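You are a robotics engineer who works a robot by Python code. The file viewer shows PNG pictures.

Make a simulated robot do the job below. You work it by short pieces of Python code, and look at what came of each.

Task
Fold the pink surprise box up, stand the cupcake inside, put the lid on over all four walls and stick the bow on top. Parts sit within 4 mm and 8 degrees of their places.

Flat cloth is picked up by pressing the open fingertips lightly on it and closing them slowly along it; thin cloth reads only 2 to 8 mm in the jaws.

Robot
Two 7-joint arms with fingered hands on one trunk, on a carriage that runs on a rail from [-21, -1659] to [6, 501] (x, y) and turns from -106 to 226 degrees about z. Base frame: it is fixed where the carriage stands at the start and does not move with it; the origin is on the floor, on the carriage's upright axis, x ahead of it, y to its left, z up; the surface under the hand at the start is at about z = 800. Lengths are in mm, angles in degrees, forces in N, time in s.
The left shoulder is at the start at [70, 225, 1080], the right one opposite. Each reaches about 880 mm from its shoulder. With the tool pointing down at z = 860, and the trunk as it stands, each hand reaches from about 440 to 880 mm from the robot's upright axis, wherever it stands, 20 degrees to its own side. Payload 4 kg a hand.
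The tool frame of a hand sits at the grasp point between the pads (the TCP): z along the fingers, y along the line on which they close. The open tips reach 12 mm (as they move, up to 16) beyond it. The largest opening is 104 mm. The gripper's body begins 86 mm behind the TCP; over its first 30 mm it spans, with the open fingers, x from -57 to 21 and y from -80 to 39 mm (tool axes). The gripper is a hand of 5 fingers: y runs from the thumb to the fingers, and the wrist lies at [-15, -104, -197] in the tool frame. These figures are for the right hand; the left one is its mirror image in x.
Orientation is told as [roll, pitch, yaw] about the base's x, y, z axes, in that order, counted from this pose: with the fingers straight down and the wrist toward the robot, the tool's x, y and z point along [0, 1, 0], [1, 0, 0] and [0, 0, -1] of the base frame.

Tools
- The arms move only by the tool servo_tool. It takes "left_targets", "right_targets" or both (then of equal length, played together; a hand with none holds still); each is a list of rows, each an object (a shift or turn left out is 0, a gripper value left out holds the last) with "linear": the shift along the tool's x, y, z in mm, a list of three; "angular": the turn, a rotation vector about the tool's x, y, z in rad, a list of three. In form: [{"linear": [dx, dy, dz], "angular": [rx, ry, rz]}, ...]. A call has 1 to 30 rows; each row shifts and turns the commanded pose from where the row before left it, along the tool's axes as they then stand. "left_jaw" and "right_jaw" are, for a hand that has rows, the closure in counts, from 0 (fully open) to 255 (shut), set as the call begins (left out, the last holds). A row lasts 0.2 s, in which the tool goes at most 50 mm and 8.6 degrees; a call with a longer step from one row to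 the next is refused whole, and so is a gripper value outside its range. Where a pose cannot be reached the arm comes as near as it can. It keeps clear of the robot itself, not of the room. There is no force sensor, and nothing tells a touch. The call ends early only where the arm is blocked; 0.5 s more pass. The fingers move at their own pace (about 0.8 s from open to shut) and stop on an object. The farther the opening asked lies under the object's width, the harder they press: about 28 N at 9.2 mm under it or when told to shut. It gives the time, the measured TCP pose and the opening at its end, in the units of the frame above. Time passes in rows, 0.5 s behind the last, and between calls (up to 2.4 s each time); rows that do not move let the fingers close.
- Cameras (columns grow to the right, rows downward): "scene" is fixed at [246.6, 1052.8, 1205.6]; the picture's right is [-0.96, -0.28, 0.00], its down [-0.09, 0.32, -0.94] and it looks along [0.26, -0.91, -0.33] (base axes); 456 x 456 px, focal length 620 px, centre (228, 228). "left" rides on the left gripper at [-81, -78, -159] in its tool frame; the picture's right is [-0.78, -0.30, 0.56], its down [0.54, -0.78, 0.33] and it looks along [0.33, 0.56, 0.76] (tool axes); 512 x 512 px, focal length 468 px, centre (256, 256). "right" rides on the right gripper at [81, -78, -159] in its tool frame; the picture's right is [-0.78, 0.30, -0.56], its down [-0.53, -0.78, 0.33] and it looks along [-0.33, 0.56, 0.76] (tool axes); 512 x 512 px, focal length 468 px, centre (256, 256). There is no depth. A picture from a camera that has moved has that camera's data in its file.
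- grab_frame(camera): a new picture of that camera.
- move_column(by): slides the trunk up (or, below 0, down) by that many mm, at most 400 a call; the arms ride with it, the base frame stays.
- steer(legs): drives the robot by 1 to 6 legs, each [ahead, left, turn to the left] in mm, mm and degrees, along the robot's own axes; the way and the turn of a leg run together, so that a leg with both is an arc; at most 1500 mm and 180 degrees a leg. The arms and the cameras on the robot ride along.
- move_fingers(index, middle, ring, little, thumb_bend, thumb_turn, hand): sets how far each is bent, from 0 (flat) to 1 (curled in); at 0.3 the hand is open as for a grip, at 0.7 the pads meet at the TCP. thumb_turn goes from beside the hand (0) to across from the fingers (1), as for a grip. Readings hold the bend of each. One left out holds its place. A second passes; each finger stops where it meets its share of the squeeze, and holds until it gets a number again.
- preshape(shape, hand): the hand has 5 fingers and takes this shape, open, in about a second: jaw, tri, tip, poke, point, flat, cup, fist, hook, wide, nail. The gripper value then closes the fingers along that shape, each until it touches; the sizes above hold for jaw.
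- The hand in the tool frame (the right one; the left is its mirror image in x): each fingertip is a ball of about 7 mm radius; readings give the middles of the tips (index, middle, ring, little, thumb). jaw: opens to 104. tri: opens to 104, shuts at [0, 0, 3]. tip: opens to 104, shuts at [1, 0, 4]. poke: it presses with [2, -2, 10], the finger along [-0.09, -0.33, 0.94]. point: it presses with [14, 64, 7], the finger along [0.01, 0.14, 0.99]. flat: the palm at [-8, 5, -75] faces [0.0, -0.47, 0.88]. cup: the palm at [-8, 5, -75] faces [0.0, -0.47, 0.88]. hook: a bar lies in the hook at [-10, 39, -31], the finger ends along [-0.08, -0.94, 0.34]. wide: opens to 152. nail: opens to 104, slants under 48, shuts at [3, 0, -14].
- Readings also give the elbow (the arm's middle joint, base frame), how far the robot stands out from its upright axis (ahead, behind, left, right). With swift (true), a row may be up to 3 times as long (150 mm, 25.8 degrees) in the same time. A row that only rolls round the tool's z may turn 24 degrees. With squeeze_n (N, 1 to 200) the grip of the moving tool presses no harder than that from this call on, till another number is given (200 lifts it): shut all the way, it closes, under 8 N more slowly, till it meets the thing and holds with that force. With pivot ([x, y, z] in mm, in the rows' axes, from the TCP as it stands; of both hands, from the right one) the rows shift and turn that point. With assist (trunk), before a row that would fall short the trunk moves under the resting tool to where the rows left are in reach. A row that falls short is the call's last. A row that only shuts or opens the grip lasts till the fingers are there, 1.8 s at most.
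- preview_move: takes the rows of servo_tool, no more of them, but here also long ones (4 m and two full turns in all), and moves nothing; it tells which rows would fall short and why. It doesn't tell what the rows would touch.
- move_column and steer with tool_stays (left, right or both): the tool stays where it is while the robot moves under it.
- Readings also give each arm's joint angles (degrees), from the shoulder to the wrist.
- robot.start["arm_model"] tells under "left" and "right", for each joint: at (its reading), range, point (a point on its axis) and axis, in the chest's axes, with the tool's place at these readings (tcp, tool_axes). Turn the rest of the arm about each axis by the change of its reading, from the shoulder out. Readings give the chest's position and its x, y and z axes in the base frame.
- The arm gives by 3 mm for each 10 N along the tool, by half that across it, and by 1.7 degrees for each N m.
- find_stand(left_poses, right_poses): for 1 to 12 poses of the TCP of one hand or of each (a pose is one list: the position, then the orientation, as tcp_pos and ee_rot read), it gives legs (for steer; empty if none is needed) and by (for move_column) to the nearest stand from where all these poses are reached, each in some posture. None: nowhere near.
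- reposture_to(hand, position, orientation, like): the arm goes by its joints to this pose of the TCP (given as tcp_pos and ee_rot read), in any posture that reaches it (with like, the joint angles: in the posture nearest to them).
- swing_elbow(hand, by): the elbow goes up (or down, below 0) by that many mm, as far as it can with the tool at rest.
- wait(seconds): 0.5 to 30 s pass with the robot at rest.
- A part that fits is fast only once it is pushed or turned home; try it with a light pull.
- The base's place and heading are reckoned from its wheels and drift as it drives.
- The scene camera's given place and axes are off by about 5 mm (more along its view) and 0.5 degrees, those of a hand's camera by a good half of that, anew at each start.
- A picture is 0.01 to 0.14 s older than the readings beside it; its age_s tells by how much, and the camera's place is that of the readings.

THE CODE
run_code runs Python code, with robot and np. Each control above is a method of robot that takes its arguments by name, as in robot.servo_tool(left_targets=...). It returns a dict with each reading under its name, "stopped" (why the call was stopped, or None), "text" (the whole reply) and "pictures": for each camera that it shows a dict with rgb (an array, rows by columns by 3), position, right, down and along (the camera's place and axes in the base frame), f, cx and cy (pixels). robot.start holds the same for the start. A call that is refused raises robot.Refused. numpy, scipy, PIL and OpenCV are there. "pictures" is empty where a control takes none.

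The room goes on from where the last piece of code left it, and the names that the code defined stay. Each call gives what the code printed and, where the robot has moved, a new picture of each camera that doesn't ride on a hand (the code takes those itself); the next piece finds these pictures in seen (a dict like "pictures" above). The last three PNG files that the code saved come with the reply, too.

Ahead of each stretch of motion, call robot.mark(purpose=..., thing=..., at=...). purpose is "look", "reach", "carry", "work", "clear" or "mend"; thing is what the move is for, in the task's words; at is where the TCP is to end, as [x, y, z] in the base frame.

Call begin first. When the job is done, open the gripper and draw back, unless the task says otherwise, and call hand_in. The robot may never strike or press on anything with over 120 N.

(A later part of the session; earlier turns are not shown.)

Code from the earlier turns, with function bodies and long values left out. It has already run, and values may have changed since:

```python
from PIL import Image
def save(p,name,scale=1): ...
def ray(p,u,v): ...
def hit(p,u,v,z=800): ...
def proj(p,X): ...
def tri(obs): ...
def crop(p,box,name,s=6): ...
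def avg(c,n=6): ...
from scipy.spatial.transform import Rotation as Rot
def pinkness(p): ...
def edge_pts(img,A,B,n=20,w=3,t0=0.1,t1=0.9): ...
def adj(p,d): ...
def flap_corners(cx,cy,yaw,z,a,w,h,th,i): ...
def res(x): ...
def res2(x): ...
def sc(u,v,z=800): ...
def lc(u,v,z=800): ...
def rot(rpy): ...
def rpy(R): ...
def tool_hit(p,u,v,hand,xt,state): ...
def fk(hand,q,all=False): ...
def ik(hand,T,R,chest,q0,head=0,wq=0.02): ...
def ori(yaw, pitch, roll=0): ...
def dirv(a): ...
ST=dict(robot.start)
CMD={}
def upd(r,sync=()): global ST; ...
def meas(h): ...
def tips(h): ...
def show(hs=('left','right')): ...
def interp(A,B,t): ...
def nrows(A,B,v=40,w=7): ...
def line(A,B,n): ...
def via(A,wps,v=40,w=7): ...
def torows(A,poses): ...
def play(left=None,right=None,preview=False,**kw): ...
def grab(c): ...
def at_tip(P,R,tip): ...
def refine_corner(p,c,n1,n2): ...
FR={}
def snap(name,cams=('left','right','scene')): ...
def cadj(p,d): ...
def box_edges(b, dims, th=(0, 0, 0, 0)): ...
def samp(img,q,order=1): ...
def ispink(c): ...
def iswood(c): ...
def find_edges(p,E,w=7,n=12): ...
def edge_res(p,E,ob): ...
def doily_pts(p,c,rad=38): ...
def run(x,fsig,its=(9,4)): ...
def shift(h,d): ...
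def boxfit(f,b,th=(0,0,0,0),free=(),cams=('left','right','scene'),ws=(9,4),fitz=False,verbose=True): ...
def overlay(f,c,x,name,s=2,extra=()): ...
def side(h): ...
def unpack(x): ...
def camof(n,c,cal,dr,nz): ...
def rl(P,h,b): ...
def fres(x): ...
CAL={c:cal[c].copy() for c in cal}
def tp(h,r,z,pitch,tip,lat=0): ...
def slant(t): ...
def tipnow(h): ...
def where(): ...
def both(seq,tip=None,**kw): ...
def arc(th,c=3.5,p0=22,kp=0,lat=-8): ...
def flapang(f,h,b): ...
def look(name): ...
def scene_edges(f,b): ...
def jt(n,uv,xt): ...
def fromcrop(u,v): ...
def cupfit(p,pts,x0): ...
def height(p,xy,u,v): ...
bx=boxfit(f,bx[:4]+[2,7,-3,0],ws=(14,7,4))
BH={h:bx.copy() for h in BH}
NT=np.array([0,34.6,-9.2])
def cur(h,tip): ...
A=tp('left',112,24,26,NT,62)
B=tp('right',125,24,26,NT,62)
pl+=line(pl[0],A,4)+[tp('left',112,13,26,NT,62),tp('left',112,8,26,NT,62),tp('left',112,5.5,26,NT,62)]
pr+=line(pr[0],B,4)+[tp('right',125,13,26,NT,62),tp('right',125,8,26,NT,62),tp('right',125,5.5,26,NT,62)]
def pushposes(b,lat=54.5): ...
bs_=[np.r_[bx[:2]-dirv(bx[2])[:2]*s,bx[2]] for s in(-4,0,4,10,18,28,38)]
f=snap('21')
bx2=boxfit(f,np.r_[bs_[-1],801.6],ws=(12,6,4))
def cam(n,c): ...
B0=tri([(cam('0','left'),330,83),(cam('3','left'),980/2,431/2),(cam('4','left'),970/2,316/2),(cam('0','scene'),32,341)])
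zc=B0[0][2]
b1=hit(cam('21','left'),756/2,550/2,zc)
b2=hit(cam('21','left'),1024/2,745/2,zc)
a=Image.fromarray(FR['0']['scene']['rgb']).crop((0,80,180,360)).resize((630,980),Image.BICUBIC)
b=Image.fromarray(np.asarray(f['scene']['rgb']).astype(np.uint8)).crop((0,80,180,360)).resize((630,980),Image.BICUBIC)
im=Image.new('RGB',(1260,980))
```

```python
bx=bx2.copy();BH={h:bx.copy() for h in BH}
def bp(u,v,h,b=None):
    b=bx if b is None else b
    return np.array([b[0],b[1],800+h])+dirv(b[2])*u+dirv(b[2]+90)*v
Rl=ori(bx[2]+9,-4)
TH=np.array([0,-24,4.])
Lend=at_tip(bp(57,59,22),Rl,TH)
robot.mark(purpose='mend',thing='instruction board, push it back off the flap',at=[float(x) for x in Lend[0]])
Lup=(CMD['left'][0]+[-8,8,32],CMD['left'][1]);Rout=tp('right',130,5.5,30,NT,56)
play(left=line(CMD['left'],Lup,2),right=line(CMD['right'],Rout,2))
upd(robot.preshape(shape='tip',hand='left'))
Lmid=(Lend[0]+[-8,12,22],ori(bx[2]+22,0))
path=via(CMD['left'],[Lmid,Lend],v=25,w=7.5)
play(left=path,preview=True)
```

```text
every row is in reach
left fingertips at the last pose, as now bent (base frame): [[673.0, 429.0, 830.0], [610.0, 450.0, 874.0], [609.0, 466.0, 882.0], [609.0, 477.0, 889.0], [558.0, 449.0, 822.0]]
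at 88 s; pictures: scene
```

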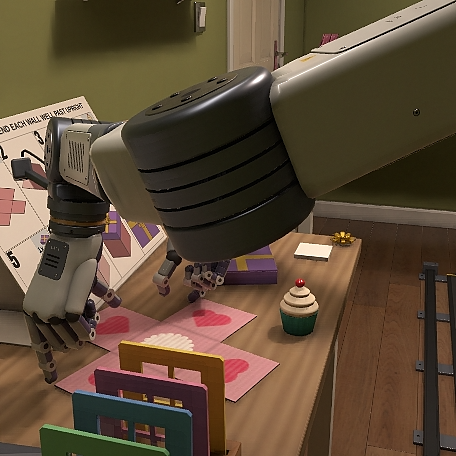

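```python
play(left=path,left_jaw=175);show();print(ST['left_fingertips'],ST['left_finger_gap'])
f=snap('22');bx=boxfit(f,bx[:4],ws=(10,6,4));BH={h:bx.copy() for h in BH}
overlay(f,'left',bx,'a.png');overlay(f,'right',bx,'b.png')
print([rl(t,'left',bx) for t in tips('left')[[0,4]]],rl(tips('right')[0],'right',bx))
```

```text
left tcp [615.6 439.3 829.4] err [-0.64 -0.27  1.74] rerr [-0.21 -0.06 -0.31] gap 33.6 q [68.7, 35.2, -100.0, 91.2, -151.6, 48.7, -105.8]
right tcp [540.7 299.7 817.5] err [-0.77  1.59  2.67] rerr [ 0.09 -0.03 -0.1 ] gap 55.2 q [62.8, 16.1, -86.4, 78.9, -115.8, 88.2, -7.0]
[[-0.1, 23.0, 4.7], [9.3, -4.1, -47.3], [24.6, -7.2, -55.5], [37.0, -8.4, -61.8], [0.6, -23.9, 3.2]] 33.6
('left', 'right', 'scene') [518.44 404.5  -18.84 801.6    0.     0.     0.     0.  ] {'left': (17, 2.19), 'right': (19, 0.44), 'scene': (89, 0.49)}
[array([ 67.62, 103.76,  26.36]), array([61.43, 57.27, 24.5 ])] [126.12  55.     7.77]
at 94 s; pictures: scene, a.png, b.png
```

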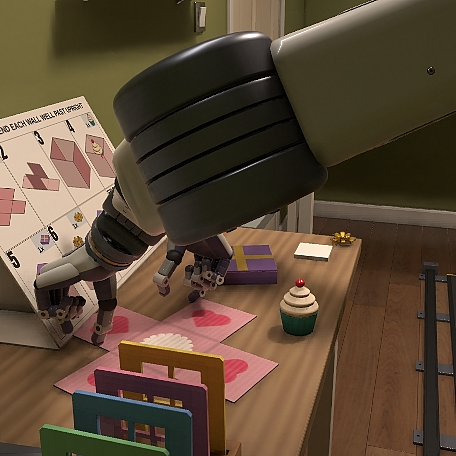

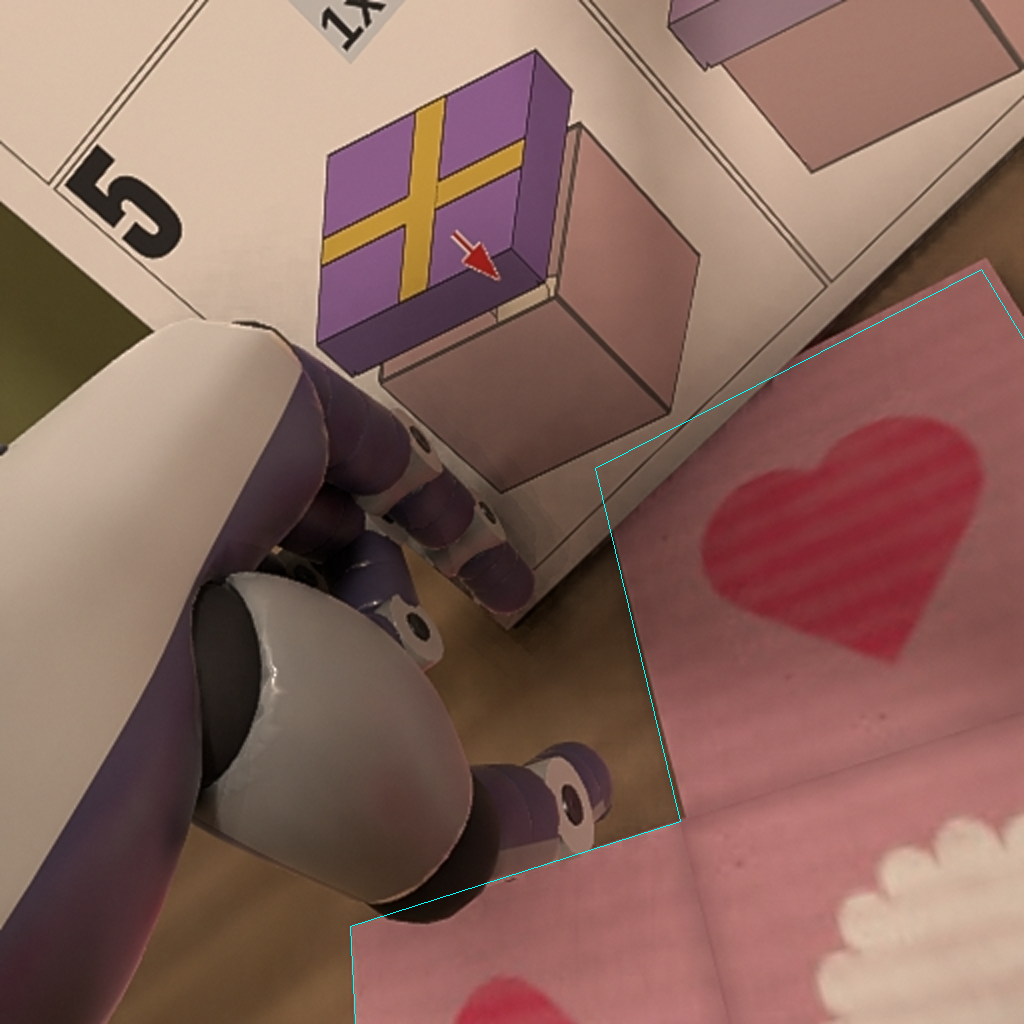

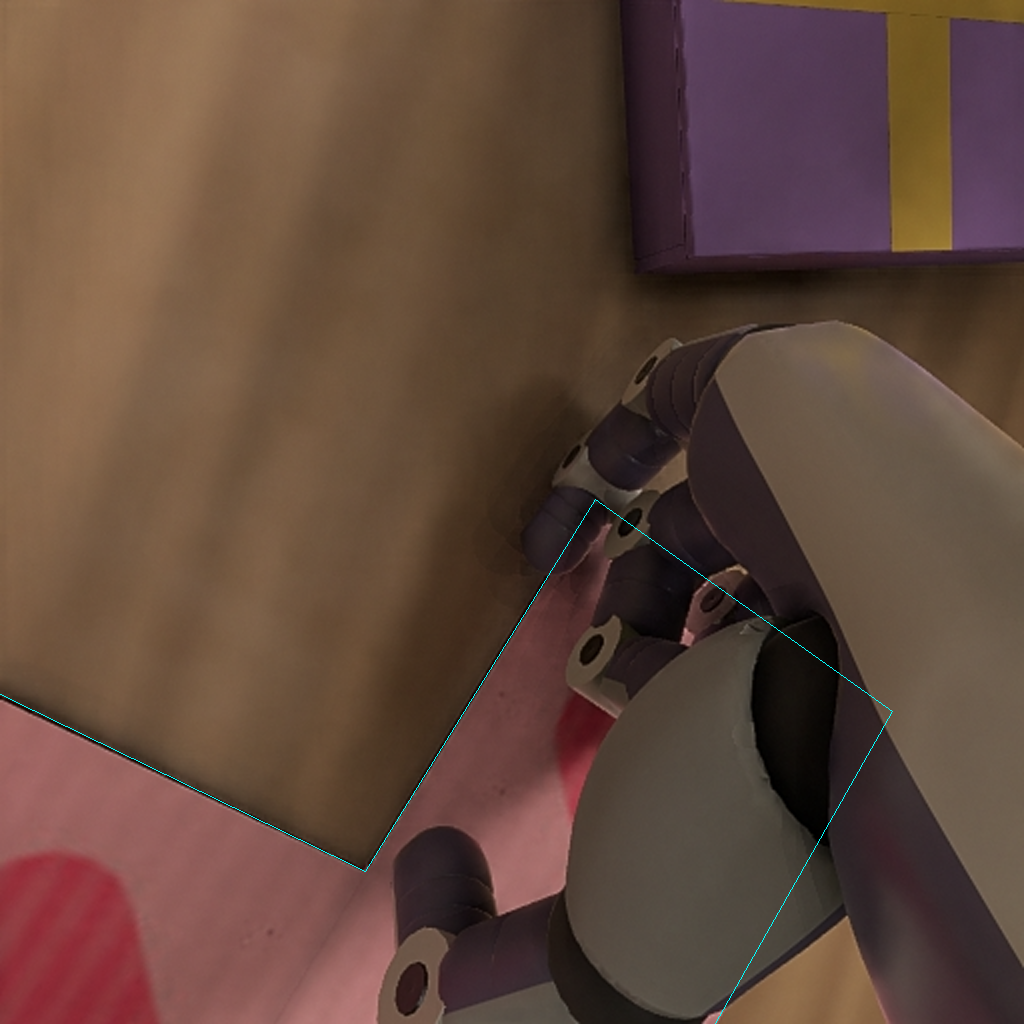

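```python
play(left=[shift('left',[0.5,0,-8]),shift('left',[0.5,0,-14]),shift('left',[0.5,0,-17])]);show(('left',))
print([rl(t,'left',bx) for t in tips('left')[[0,4]]])
d=dirv(-5)
play(left=[shift('left',d*4),shift('left',d*8),shift('left',d*10)],left_jaw=110);show(('left',))
print([rl(t,'left',bx) for t in tips('left')[[0,4]]],ST['left_finger_gap'])
f=snap('23');bx3=boxfit(f,bx[:4],ws=(12,6,4));overlay(f,'left',bx3,'a.png')
```

```text
left tcp [615.8 439.1 814.5] err [-0.94 -0.47  3.84] rerr [-0.31 -0.05 -0.22] gap 33.8 q [67.1, 34.3, -100.1, 89.0, -153.1, 47.2, -105.1]
[array([ 67.53, 104.01,  11.46]), array([61.68, 57.62, 10.31])]
left tcp [624.7 437.5 814.9] err [-2.01 -1.2   4.24] rerr [-0.53 -0.11 -0.24] gap 56.2 q [67.6, 33.3, -100.0, 87.0, -151.8, 46.4, -106.2]
[array([ 69.12, 121.98,  12.77]), array([58.76, 53.63,  9.2 ])] 56.2
('left', 'right', 'scene') [520.57 408.09 -18.68 801.6    0.     0.     0.     0.  ] {'left': (14, 1.92), 'right': (18, 0.48), 'scene': (86, 0.63)}
at 99 s; pictures: scene, a.png
```

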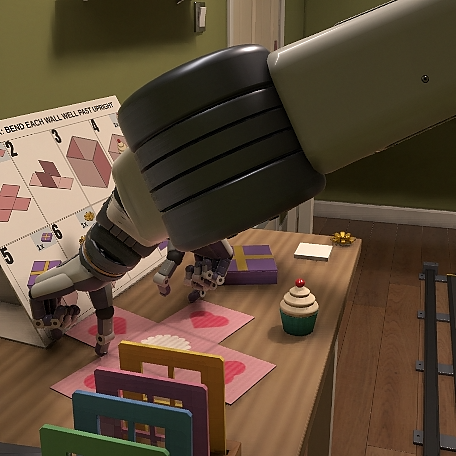

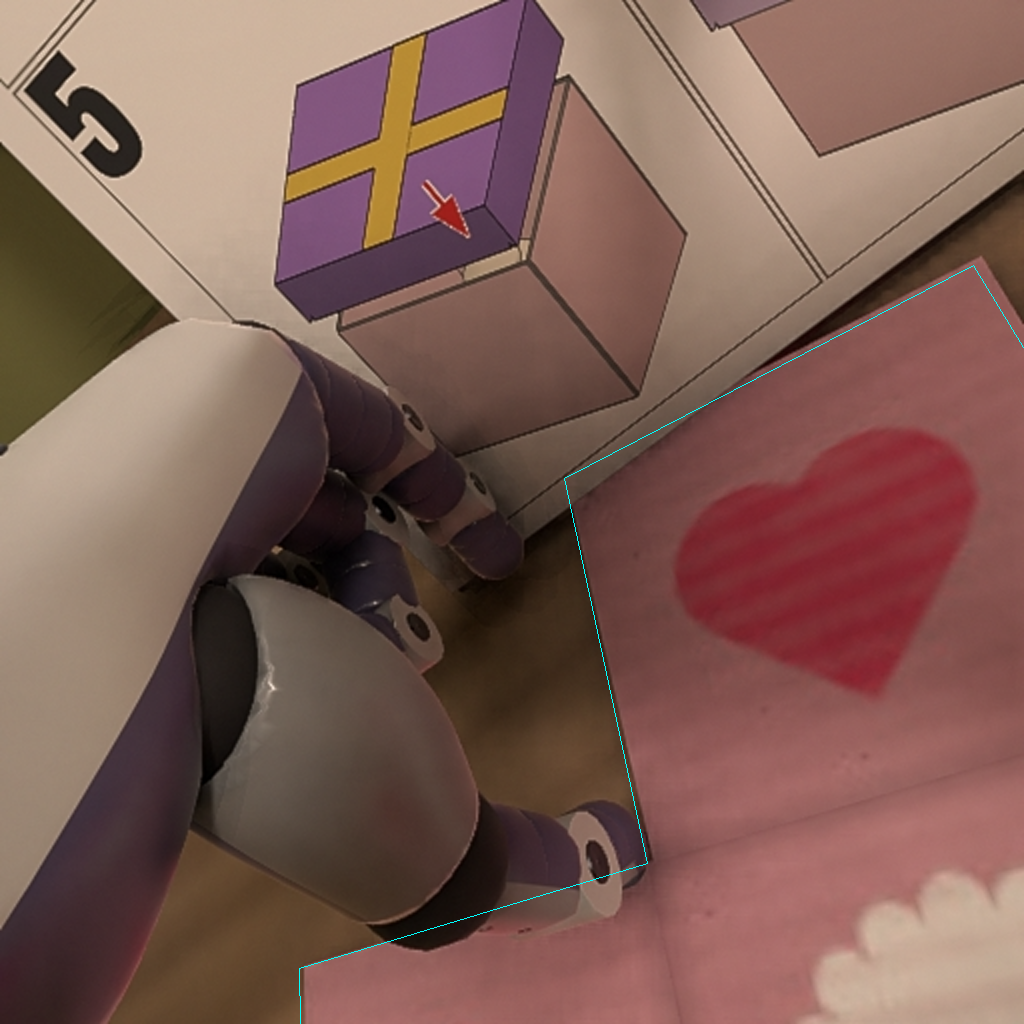

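```python
def board(n,c,pts):
    a,b=[hit(cam(n,c),u/2,v/2,803.4) for u,v in pts];d=(b-a)/np.linalg.norm(b-a)
    print('corner',a,'yaw',np.degrees(np.arctan2(d[1],d[0]))+90,'right end',a+414*d,'middle',a+207*d)
board('22','left',[(511,629),(1024,145)]);board('23','left',[(466,592),(1024,178)])
print('start: left 689,441 right 680,27')
bx=bx3.copy();BH={h:bx.copy() for h in BH}
d=dirv(-4)
play(left=[shift('left',d*4+[0,0,1]),shift('left',d*8+[0,0,1]),shift('left',d*10+[0,0,1])],left_jaw=50);show(('left',))
print([rl(t,'left',bx) for t in tips('left')[[0,4]]],ST['left_finger_gap'])
f=snap('24');bx3=boxfit(f,bx[:4],ws=(12,6,4));overlay(f,'left',bx3,'a.png')
```

```text
corner [644.9  446.09 803.4 ] yaw 2.2891430479702706 right end [661.44  32.42 803.4 ] middle [653.17 239.25 803.4 ]
corner [661.35 444.88 803.4 ] yaw -6.644833656133613 right end [613.45  33.66 803.4 ] middle [637.4  239.27 803.4 ]
start: left 689,441 right 680,27
left tcp [635.8 438.  813. ] err [-0.88 -0.    1.34] rerr [-0.38  0.17 -0.13] gap 82.8 q [68.0, 32.3, -100.1, 84.4, -150.2, 45.0, -107.6]
[array([ 71.35, 146.78,  11.84]), array([57.16, 47.48,  7.1 ])] 82.8
('left', 'right', 'scene') [513.39 409.55 -16.14 801.6    0.     0.     0.     0.  ] {'left': (22, 0.65), 'right': (14, 0.8), 'scene': (90, 0.3)}
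at 101 s; pictures: scene, a.png
```

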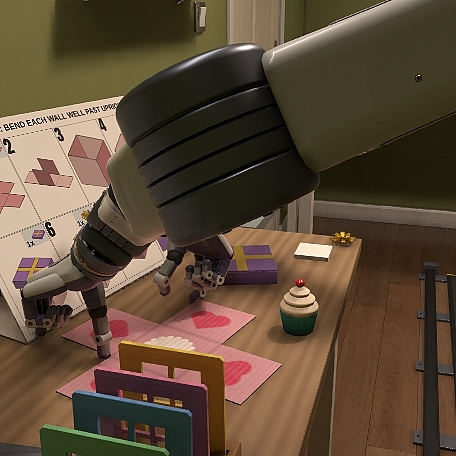

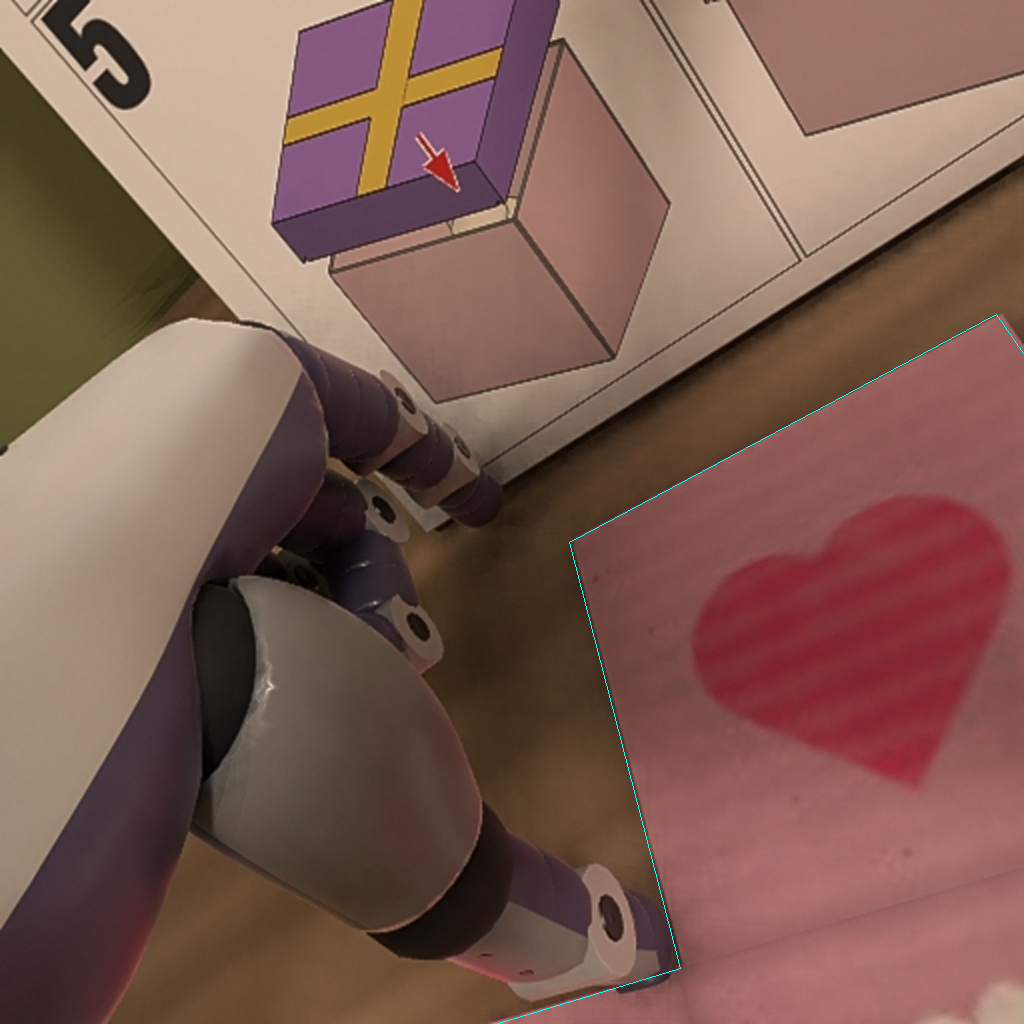

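```python
bx=bx3.copy();BH={h:bx.copy() for h in BH}
board('24','left',[(427,532),(1024,160)])
save(f['right'],'a.png',2);save(f['scene'],'b.png',2)
print(tips('left')[[0,4]],tips('right')[[0,4]])
print(tri([(cam('0','right'),121,338),(cam('0','scene'),158,235)]))
```

```text
corner [693.28 446.84 803.4 ] yaw -14.07804285683899 right end [592.58  45.27 803.4 ] middle [642.93 246.06 803.4 ]
[[682.47 428.66 811.84]
 [583.86 447.03 807.1 ]] [[529.73 266.06 808.61]
 [549.21 323.54 842.68]]
(array([685.1 ,  20.5 , 803.91]), [array([ 0.2, -1. ]), array([0.4, 0.1])])
at 101 s; pictures: a.png, b.png
```

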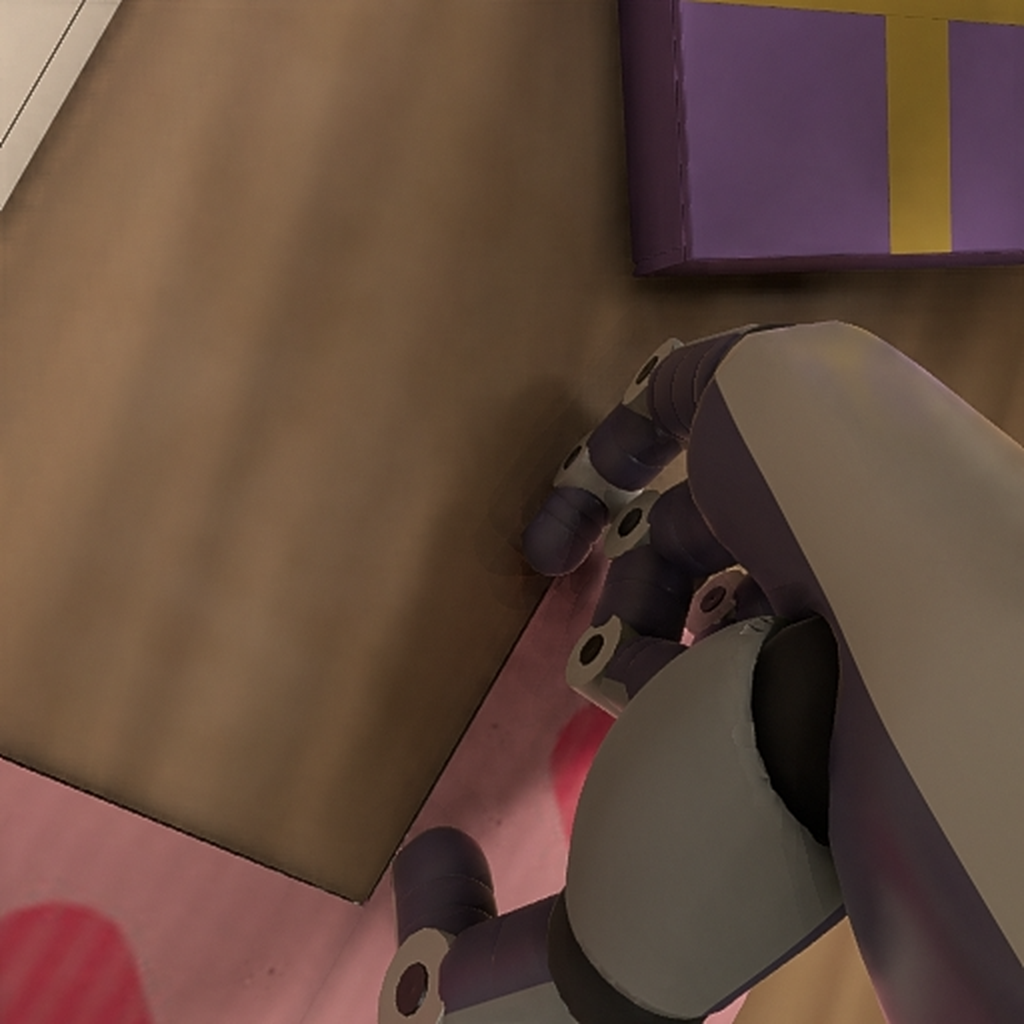

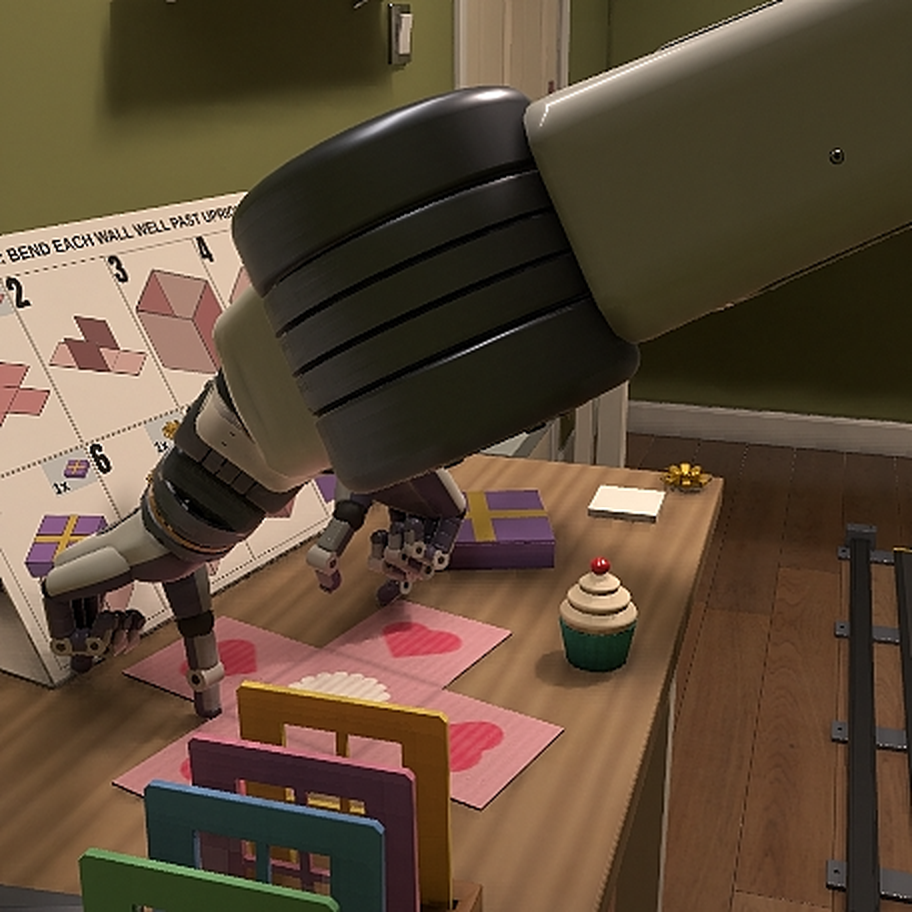

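```python
def rigid(A,b0,b1):
    Rz=Rot.from_euler('z',b1[2]-b0[2],degrees=True).as_matrix()
    return (np.array([b1[0],b1[1],0])+Rz@(A[0]-[b0[0],b0[1],0]),Rz@A[1])
print(rl(tips('left')[4],'left',bx),rl(tips('right')[0],'right',bx))
bs_=[];b=bx[:3].copy();N=12
w=np.sin(np.linspace(0,np.pi,N+2)[1:-1])**.7;w/=w.sum()
for wi in w:
    b=b.copy();b[:2]-=dirv(b[2]+15.5*wi)[:2]*87*wi;b[2]+=31*wi;bs_.append(b)
print(bs_[-1])
pl=[rigid(CMD['left'],bx,b) for b in bs_];pr=[rigid(CMD['right'],bx,b) for b in bs_]
play(left=pl,right=pr,preview=True)
```

```text
[55.58 57.28  7.1 ] [133.29  55.59   8.61]
[427.44 410.51  14.86]
every row is in reach
left fingertips at the last pose, as now bent (base frame): [[563.0, 516.0, 811.0], [508.0, 505.0, 858.0], [499.0, 519.0, 866.0], [493.0, 529.0, 873.0], [468.0, 480.0, 806.0]]
right fingertips at the last pose, as now bent (base frame): [[516.0, 297.0, 806.0], [504.0, 307.0, 858.0], [489.0, 303.0, 868.0], [477.0, 299.0, 872.0], [503.0, 355.0, 841.0]]
at 101 s; pictures: scene
```

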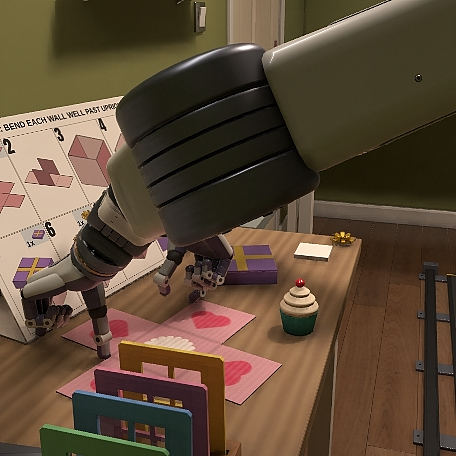

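```python
pr=[(p[0]+dirv(b[2]+90)*6*min(1,(i+1)/6),p[1]) for i,(p,b) in enumerate(zip(pr,bs_))]
robot.mark(purpose='work',thing='pink box, slide the near flap over the table edge',at=[float(x) for x in pl[-1][0]])
play(left=pl,right=pr);show()
f=snap('25');bx=boxfit(f,np.r_[bs_[-1],801.6],ws=(14,7,4));BH={h:bx.copy() for h in BH};overlay(f,'left',bx,'a.png');overlay(f,'right',bx,'b.png');overlay(f,'scene',bx,'c.png')
```

```text
left tcp [517.8 499.7 814. ] err [-0.67  1.3   2.34] rerr [-0.41 -0.05 -0.13] gap 83.7 q [59.1, 41.7, -97.1, 108.8, -163.5, 79.6, -74.8]
right tcp [507.7 334.1 816.4] err [ 0.33 -1.15  1.57] rerr [-0.41  0.   -0.15] gap 55.1 q [64.4, 13.7, -91.1, 82.3, -117.7, 86.3, -30.6]
('left', 'right', 'scene') [431.73 413.61  13.62 801.6    0.     0.     0.     0.  ] {'left': (27, 0.52), 'right': (15, 1.39), 'scene': (60, 0.84)}
at 104 s; pictures: scene, a.png, b.png, c.png
```

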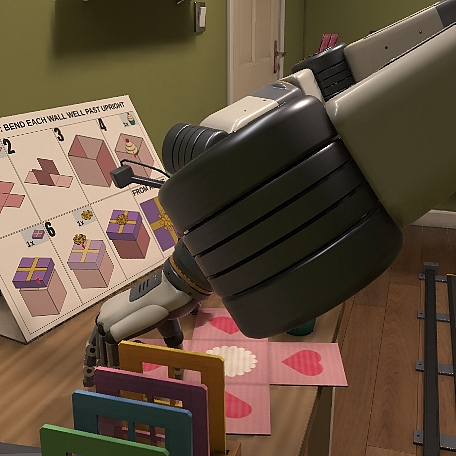

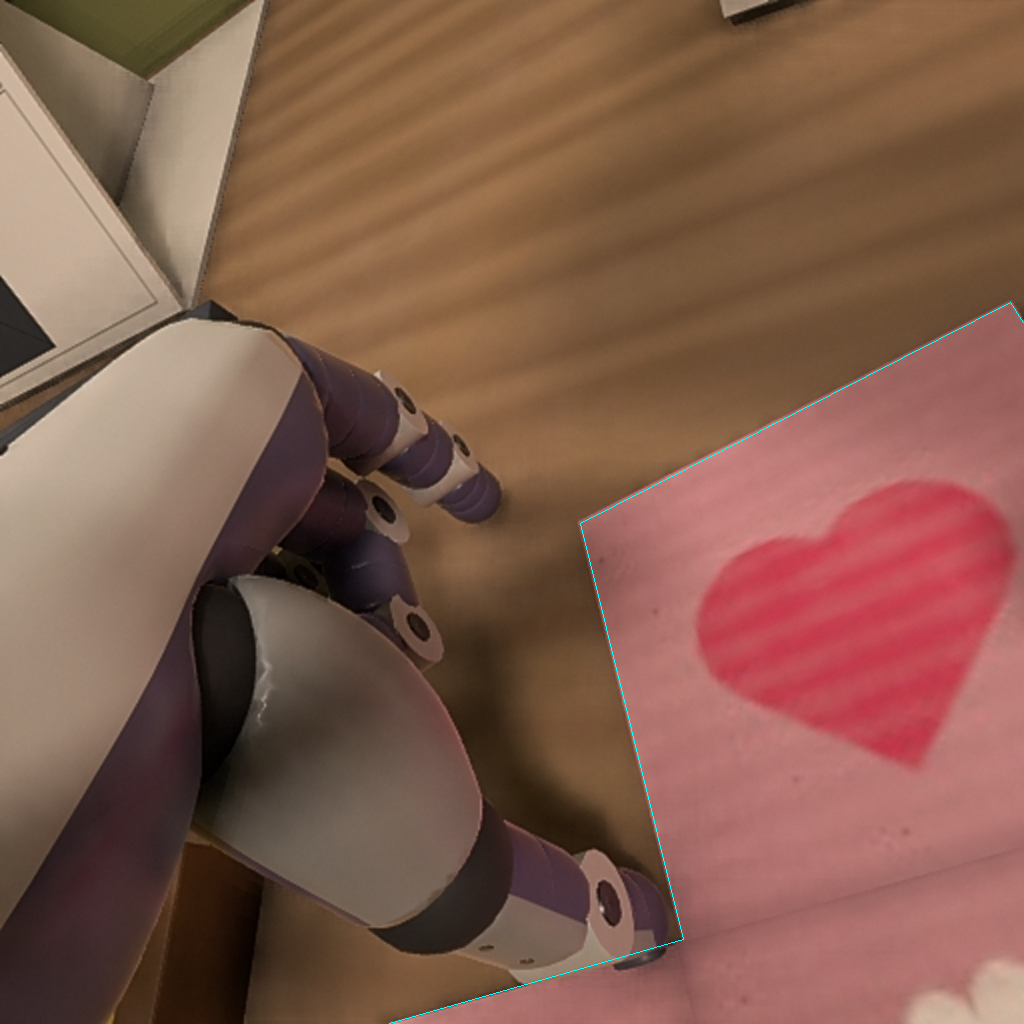

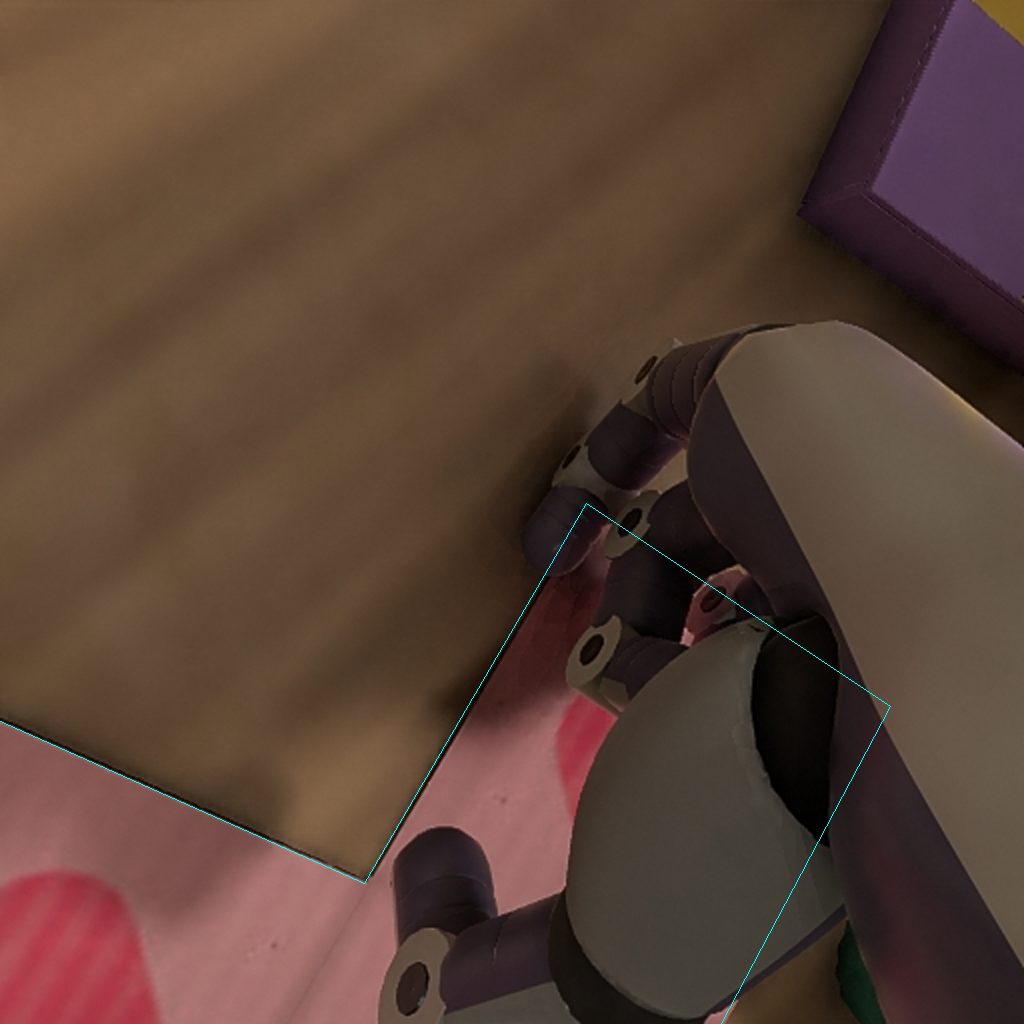

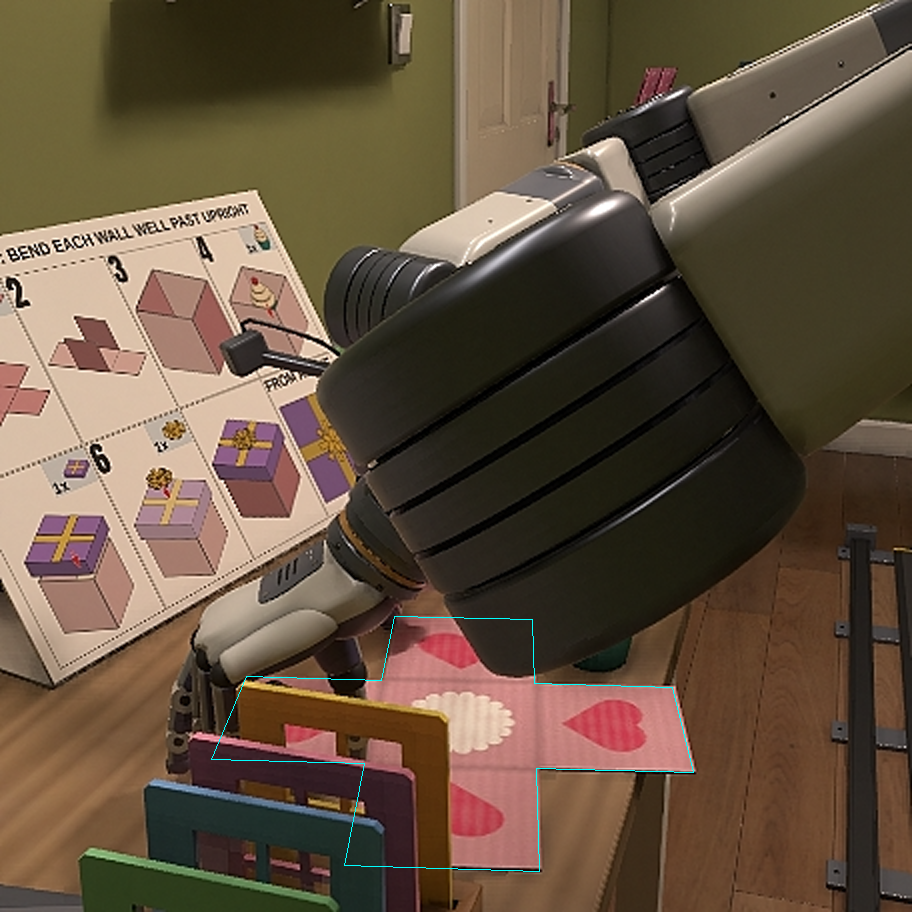

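```python
print(ST['left_elbow'])
Rb=ori(-55,26)
R1_=at_tip([520,292,838],CMD['right'][1],NT);R2_=at_tip([606,180,836],Rb,NT)
NL=np.array([0,34.6,-9.2])
L1_=(CMD['left'][0]+[0,0,45],CMD['left'][1]);L2_=at_tip(bp(-60,85,70),ori(bx[2]+60,20),NL)
pr=via(CMD['right'],[R1_,R2_],v=22);pl=via(CMD['left'],[L1_,L2_],v=25,w=7.5)
print(len(pl),len(pr),L2_[0])
play(left=pl,right=pr,preview=True)
```

```text
[302.7, 757.6, 1108.9]
10 9 [343.34 447.87 873.19]
every row is in reach
left fingertips at the last pose, as now bent (base frame): [[355.0, 492.0, 852.0], [337.0, 464.0, 918.0], [322.0, 468.0, 927.0], [312.0, 473.0, 934.0], [329.0, 403.0, 887.0]]
right fingertips at the last pose, as now bent (base frame): [[605.0, 181.0, 837.0], [588.0, 189.0, 887.0], [575.0, 180.0, 897.0], [566.0, 172.0, 902.0], [570.0, 232.0, 867.0]]
at 104 s; pictures: scene
```

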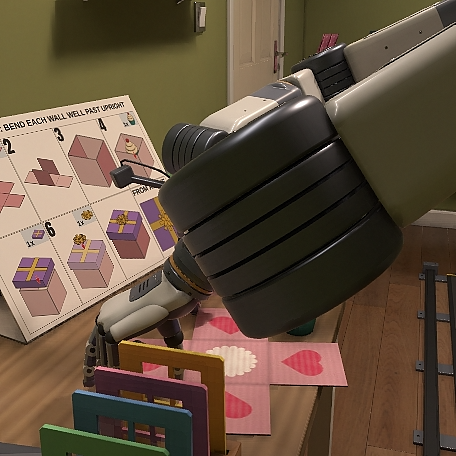

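```python
robot.mark(purpose='mend',thing='instruction board, push its right half back',at=[float(x) for x in R2_[0]+[60,-8,0]])
play(left=pl,right=pr);show()
f=snap('26');save(f['right'],'a.png',2)
play(right=[shift('right',dirv(-10)*s) for s in(8,16,24,33,42,50,56)]);show(('right',))
f=snap('27');save(f['right'],'b.png',2);save(f['left'],'c.png',2)
```

```text
left tcp [342.6 450.9 873.3] err [-0.74  3.03  0.11] rerr [-0.12 -0.06 -0.09] gap 83.6 q [63.5, 38.8, -95.8, 130.2, -124.3, 103.3, -13.2]
right tcp [584.5 206.9 843. ] err [-1.35 -1.88  0.1 ] rerr [-0.15  0.22 -0.17] gap 55.6 q [71.3, 25.7, -92.4, 77.5, -115.0, 80.2, -69.0]
right tcp [639.8 199.3 843.5] err [-1.2   0.25  0.6 ] rerr [-0.1   0.15 -0.31] gap 54.9 q [72.4, 19.5, -91.1, 60.8, -112.4, 77.8, -79.5]
at 108 s; pictures: scene, a.png, b.png, c.png
```

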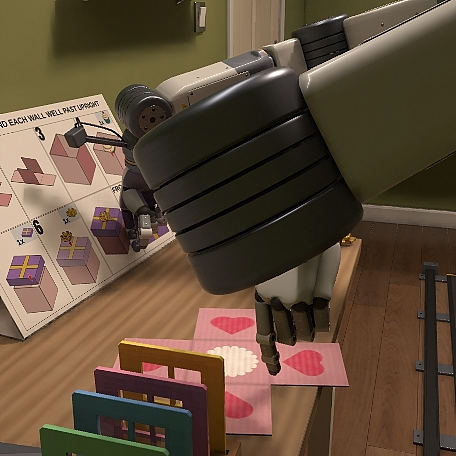

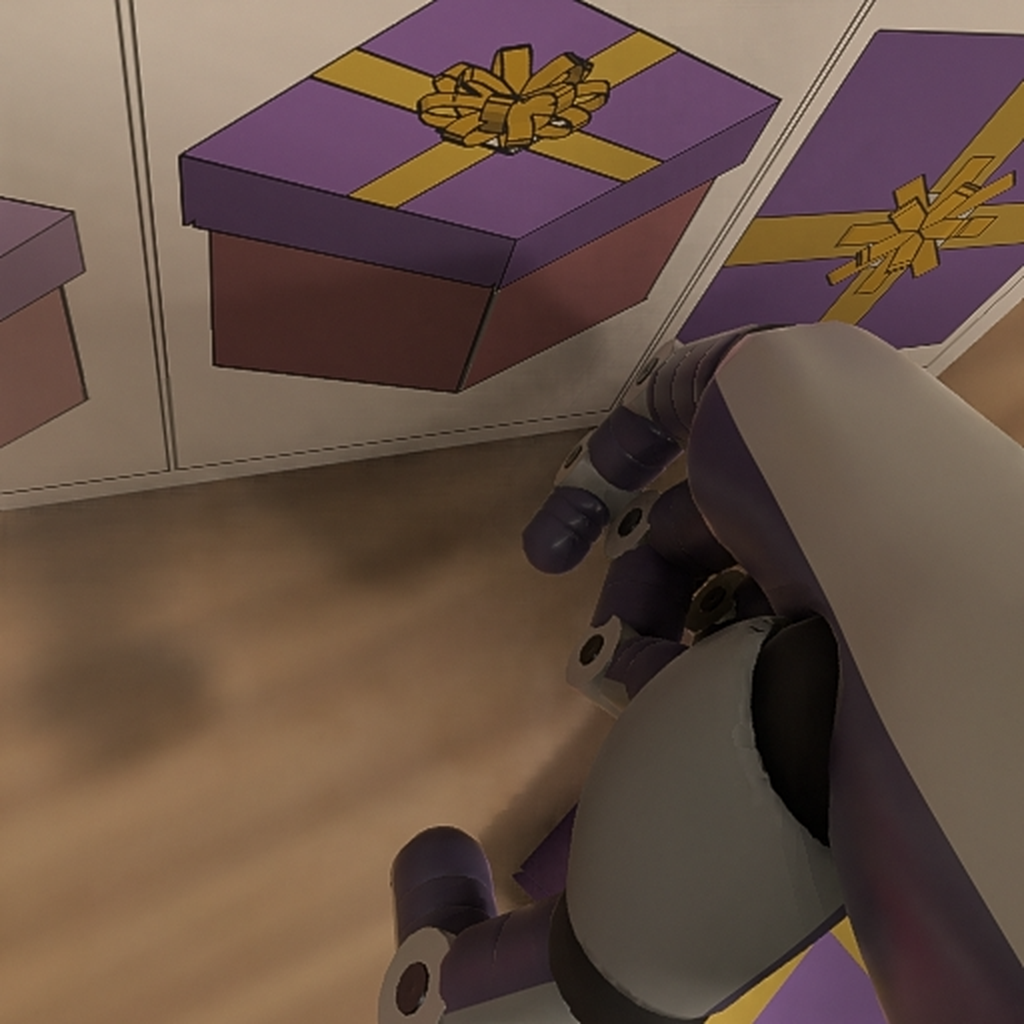

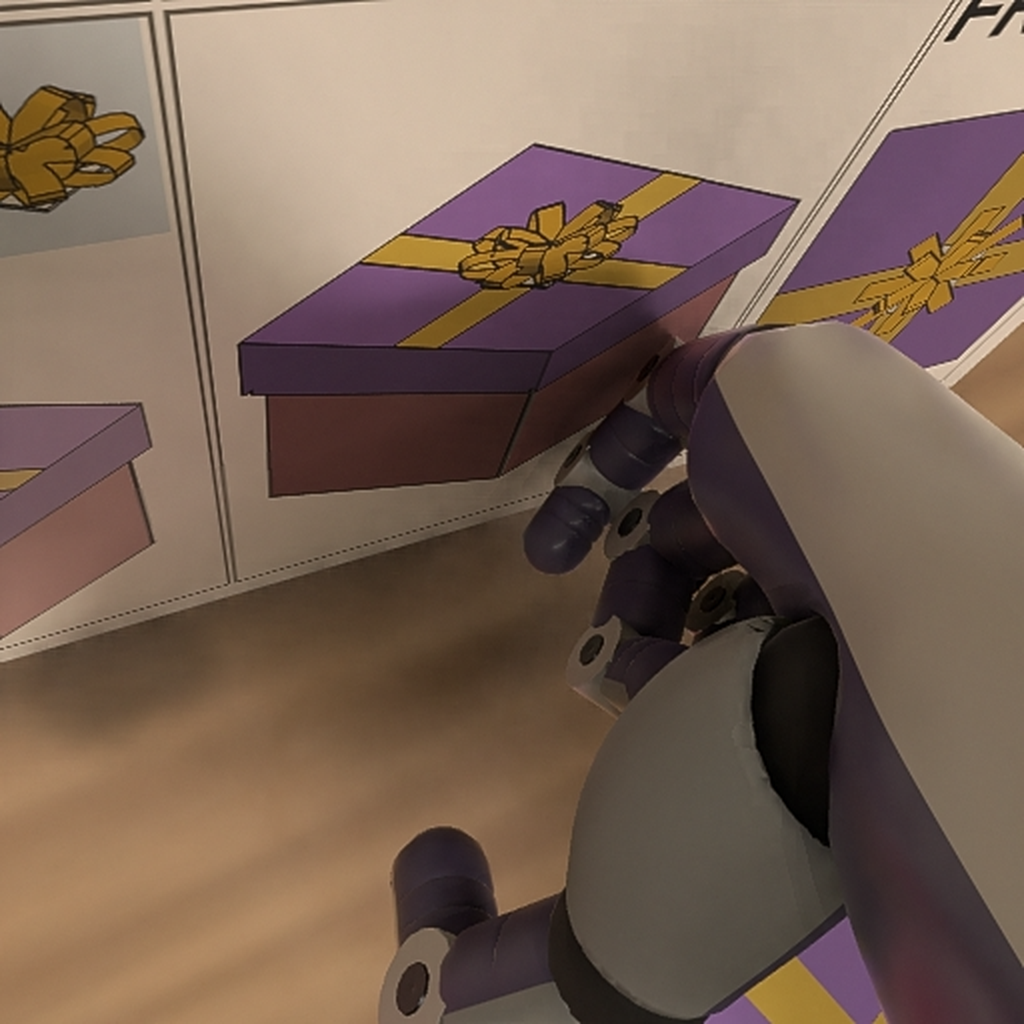

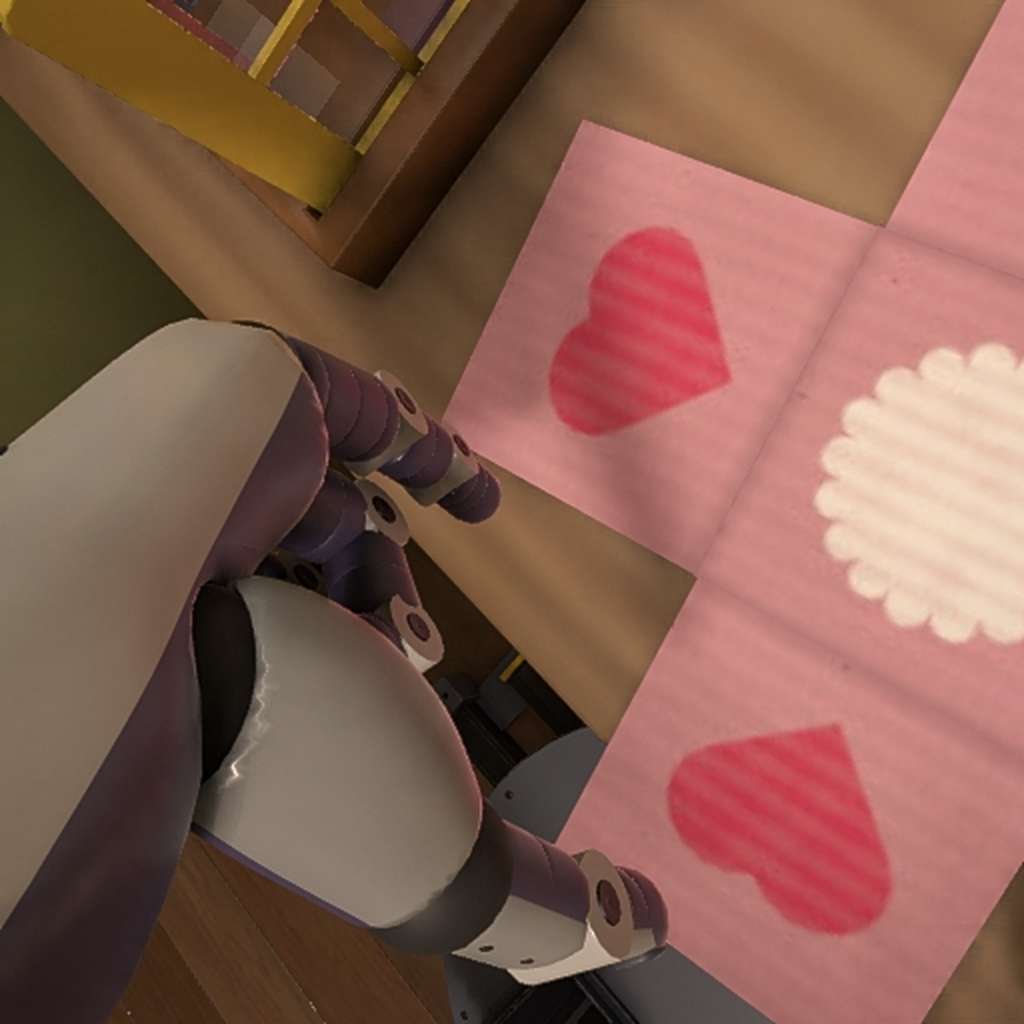

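```python
def bline(n,pts):
    a,b=[hit(cam(n,'right'),u/2,v/2,803.4) for u,v in pts];d=(b-a)/np.linalg.norm(b-a)
    print('yaw',np.degrees(np.arctan2(d[1],d[0]))+90,'x at y=441,231,20',[round(float(a[0]+d[0]*(y-a[1])/d[1]),1) for y in(441,231,20)])
bline('26',[(0,510),(590,426)]);bline('27',[(0,661),(535,508)])
print('table edge',hit(cam('27','left'),402/2,540/2),hit(cam('27','left'),606/2,742/2),hit(cam('27','left'),2/2,100/2),'rack',hit(cam('27','left'),378/2,288/2),hit(cam('27','left'),583/2,2/2))
bl=boxfit(f,bx[:4],cams=('left',));boxfit(f,bx[:4],cams=('scene',));print(tips('right')[0])
```

```text
yaw -13.667510801219734 x at y=441,231,20 [692.8, 641.7, 590.4]
yaw -8.118634613620927 x at y=441,231,20 [701.8, 671.8, 641.7]
table edge [315.39 526.47 800.  ] [317.99 438.5  800.  ] [321.16 790.3  800.  ] rack [369.13 588.02 800.  ] [473.25 587.19 800.  ]
('left',) [430.77 414.31  13.54 801.6    0.     0.     0.     0.  ] {'left': (54, 0.39)}
('scene',) [429.3  411.82  13.47 801.6    0.     0.     0.     0.  ] {'scene': (75, 0.3)}
[659.42 170.91 836.46]
at 108 s; pictures: none, as the robot has not moved
```

```python
play(right=[shift('right',dirv(-8)*s) for s in(7,14,20)])
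f=snap('28',('right',));save(f['right'],'a.png',2)
bx=np.array([430.5,413.7,13.5,801.6,0,0,0,0]);BH={h:bx.copy() for h in BH}
upd(robot.preshape(shape='nail',hand='left'))
NT=np.array([0,36.9,-4.0])
def hp(h,u,v,z,pitch=42,tip=None,dyaw=0):
    return at_tip(bp(u,v,z),ori(bx[2]+(90 if h=='left' else -90)+dyaw,pitch),NT if tip is None else tip)
L1_=hp('left',-128,72,30);R1_=hp('right',35,-35,45)
pl=via(CMD['left'],[L1_],v=20,w=6);Rback=shift('right',[-25,5,8]);pr=via(CMD['right'],[Rback,R1_],v=35,w=6)
print(len(pl),len(pr))
robot.mark(purpose='reach',thing='near flap of the pink box, where it overhangs',at=[float(x) for x in L1_[0]])
play(left=pl,right=pr,preview=True)
```

```text
7 9
every row is in reach
left fingertips at the last pose, as now bent (base frame): [[286.0, 466.0, 811.0], [280.0, 452.0, 889.0], [263.0, 451.0, 897.0], [252.0, 453.0, 903.0], [305.0, 382.0, 889.0]]
right fingertips at the last pose, as now bent (base frame): [[473.0, 387.0, 851.0], [464.0, 387.0, 905.0], [449.0, 381.0, 914.0], [438.0, 375.0, 918.0], [461.0, 437.0, 898.0]]
at 110 s; pictures: scene, a.png
```

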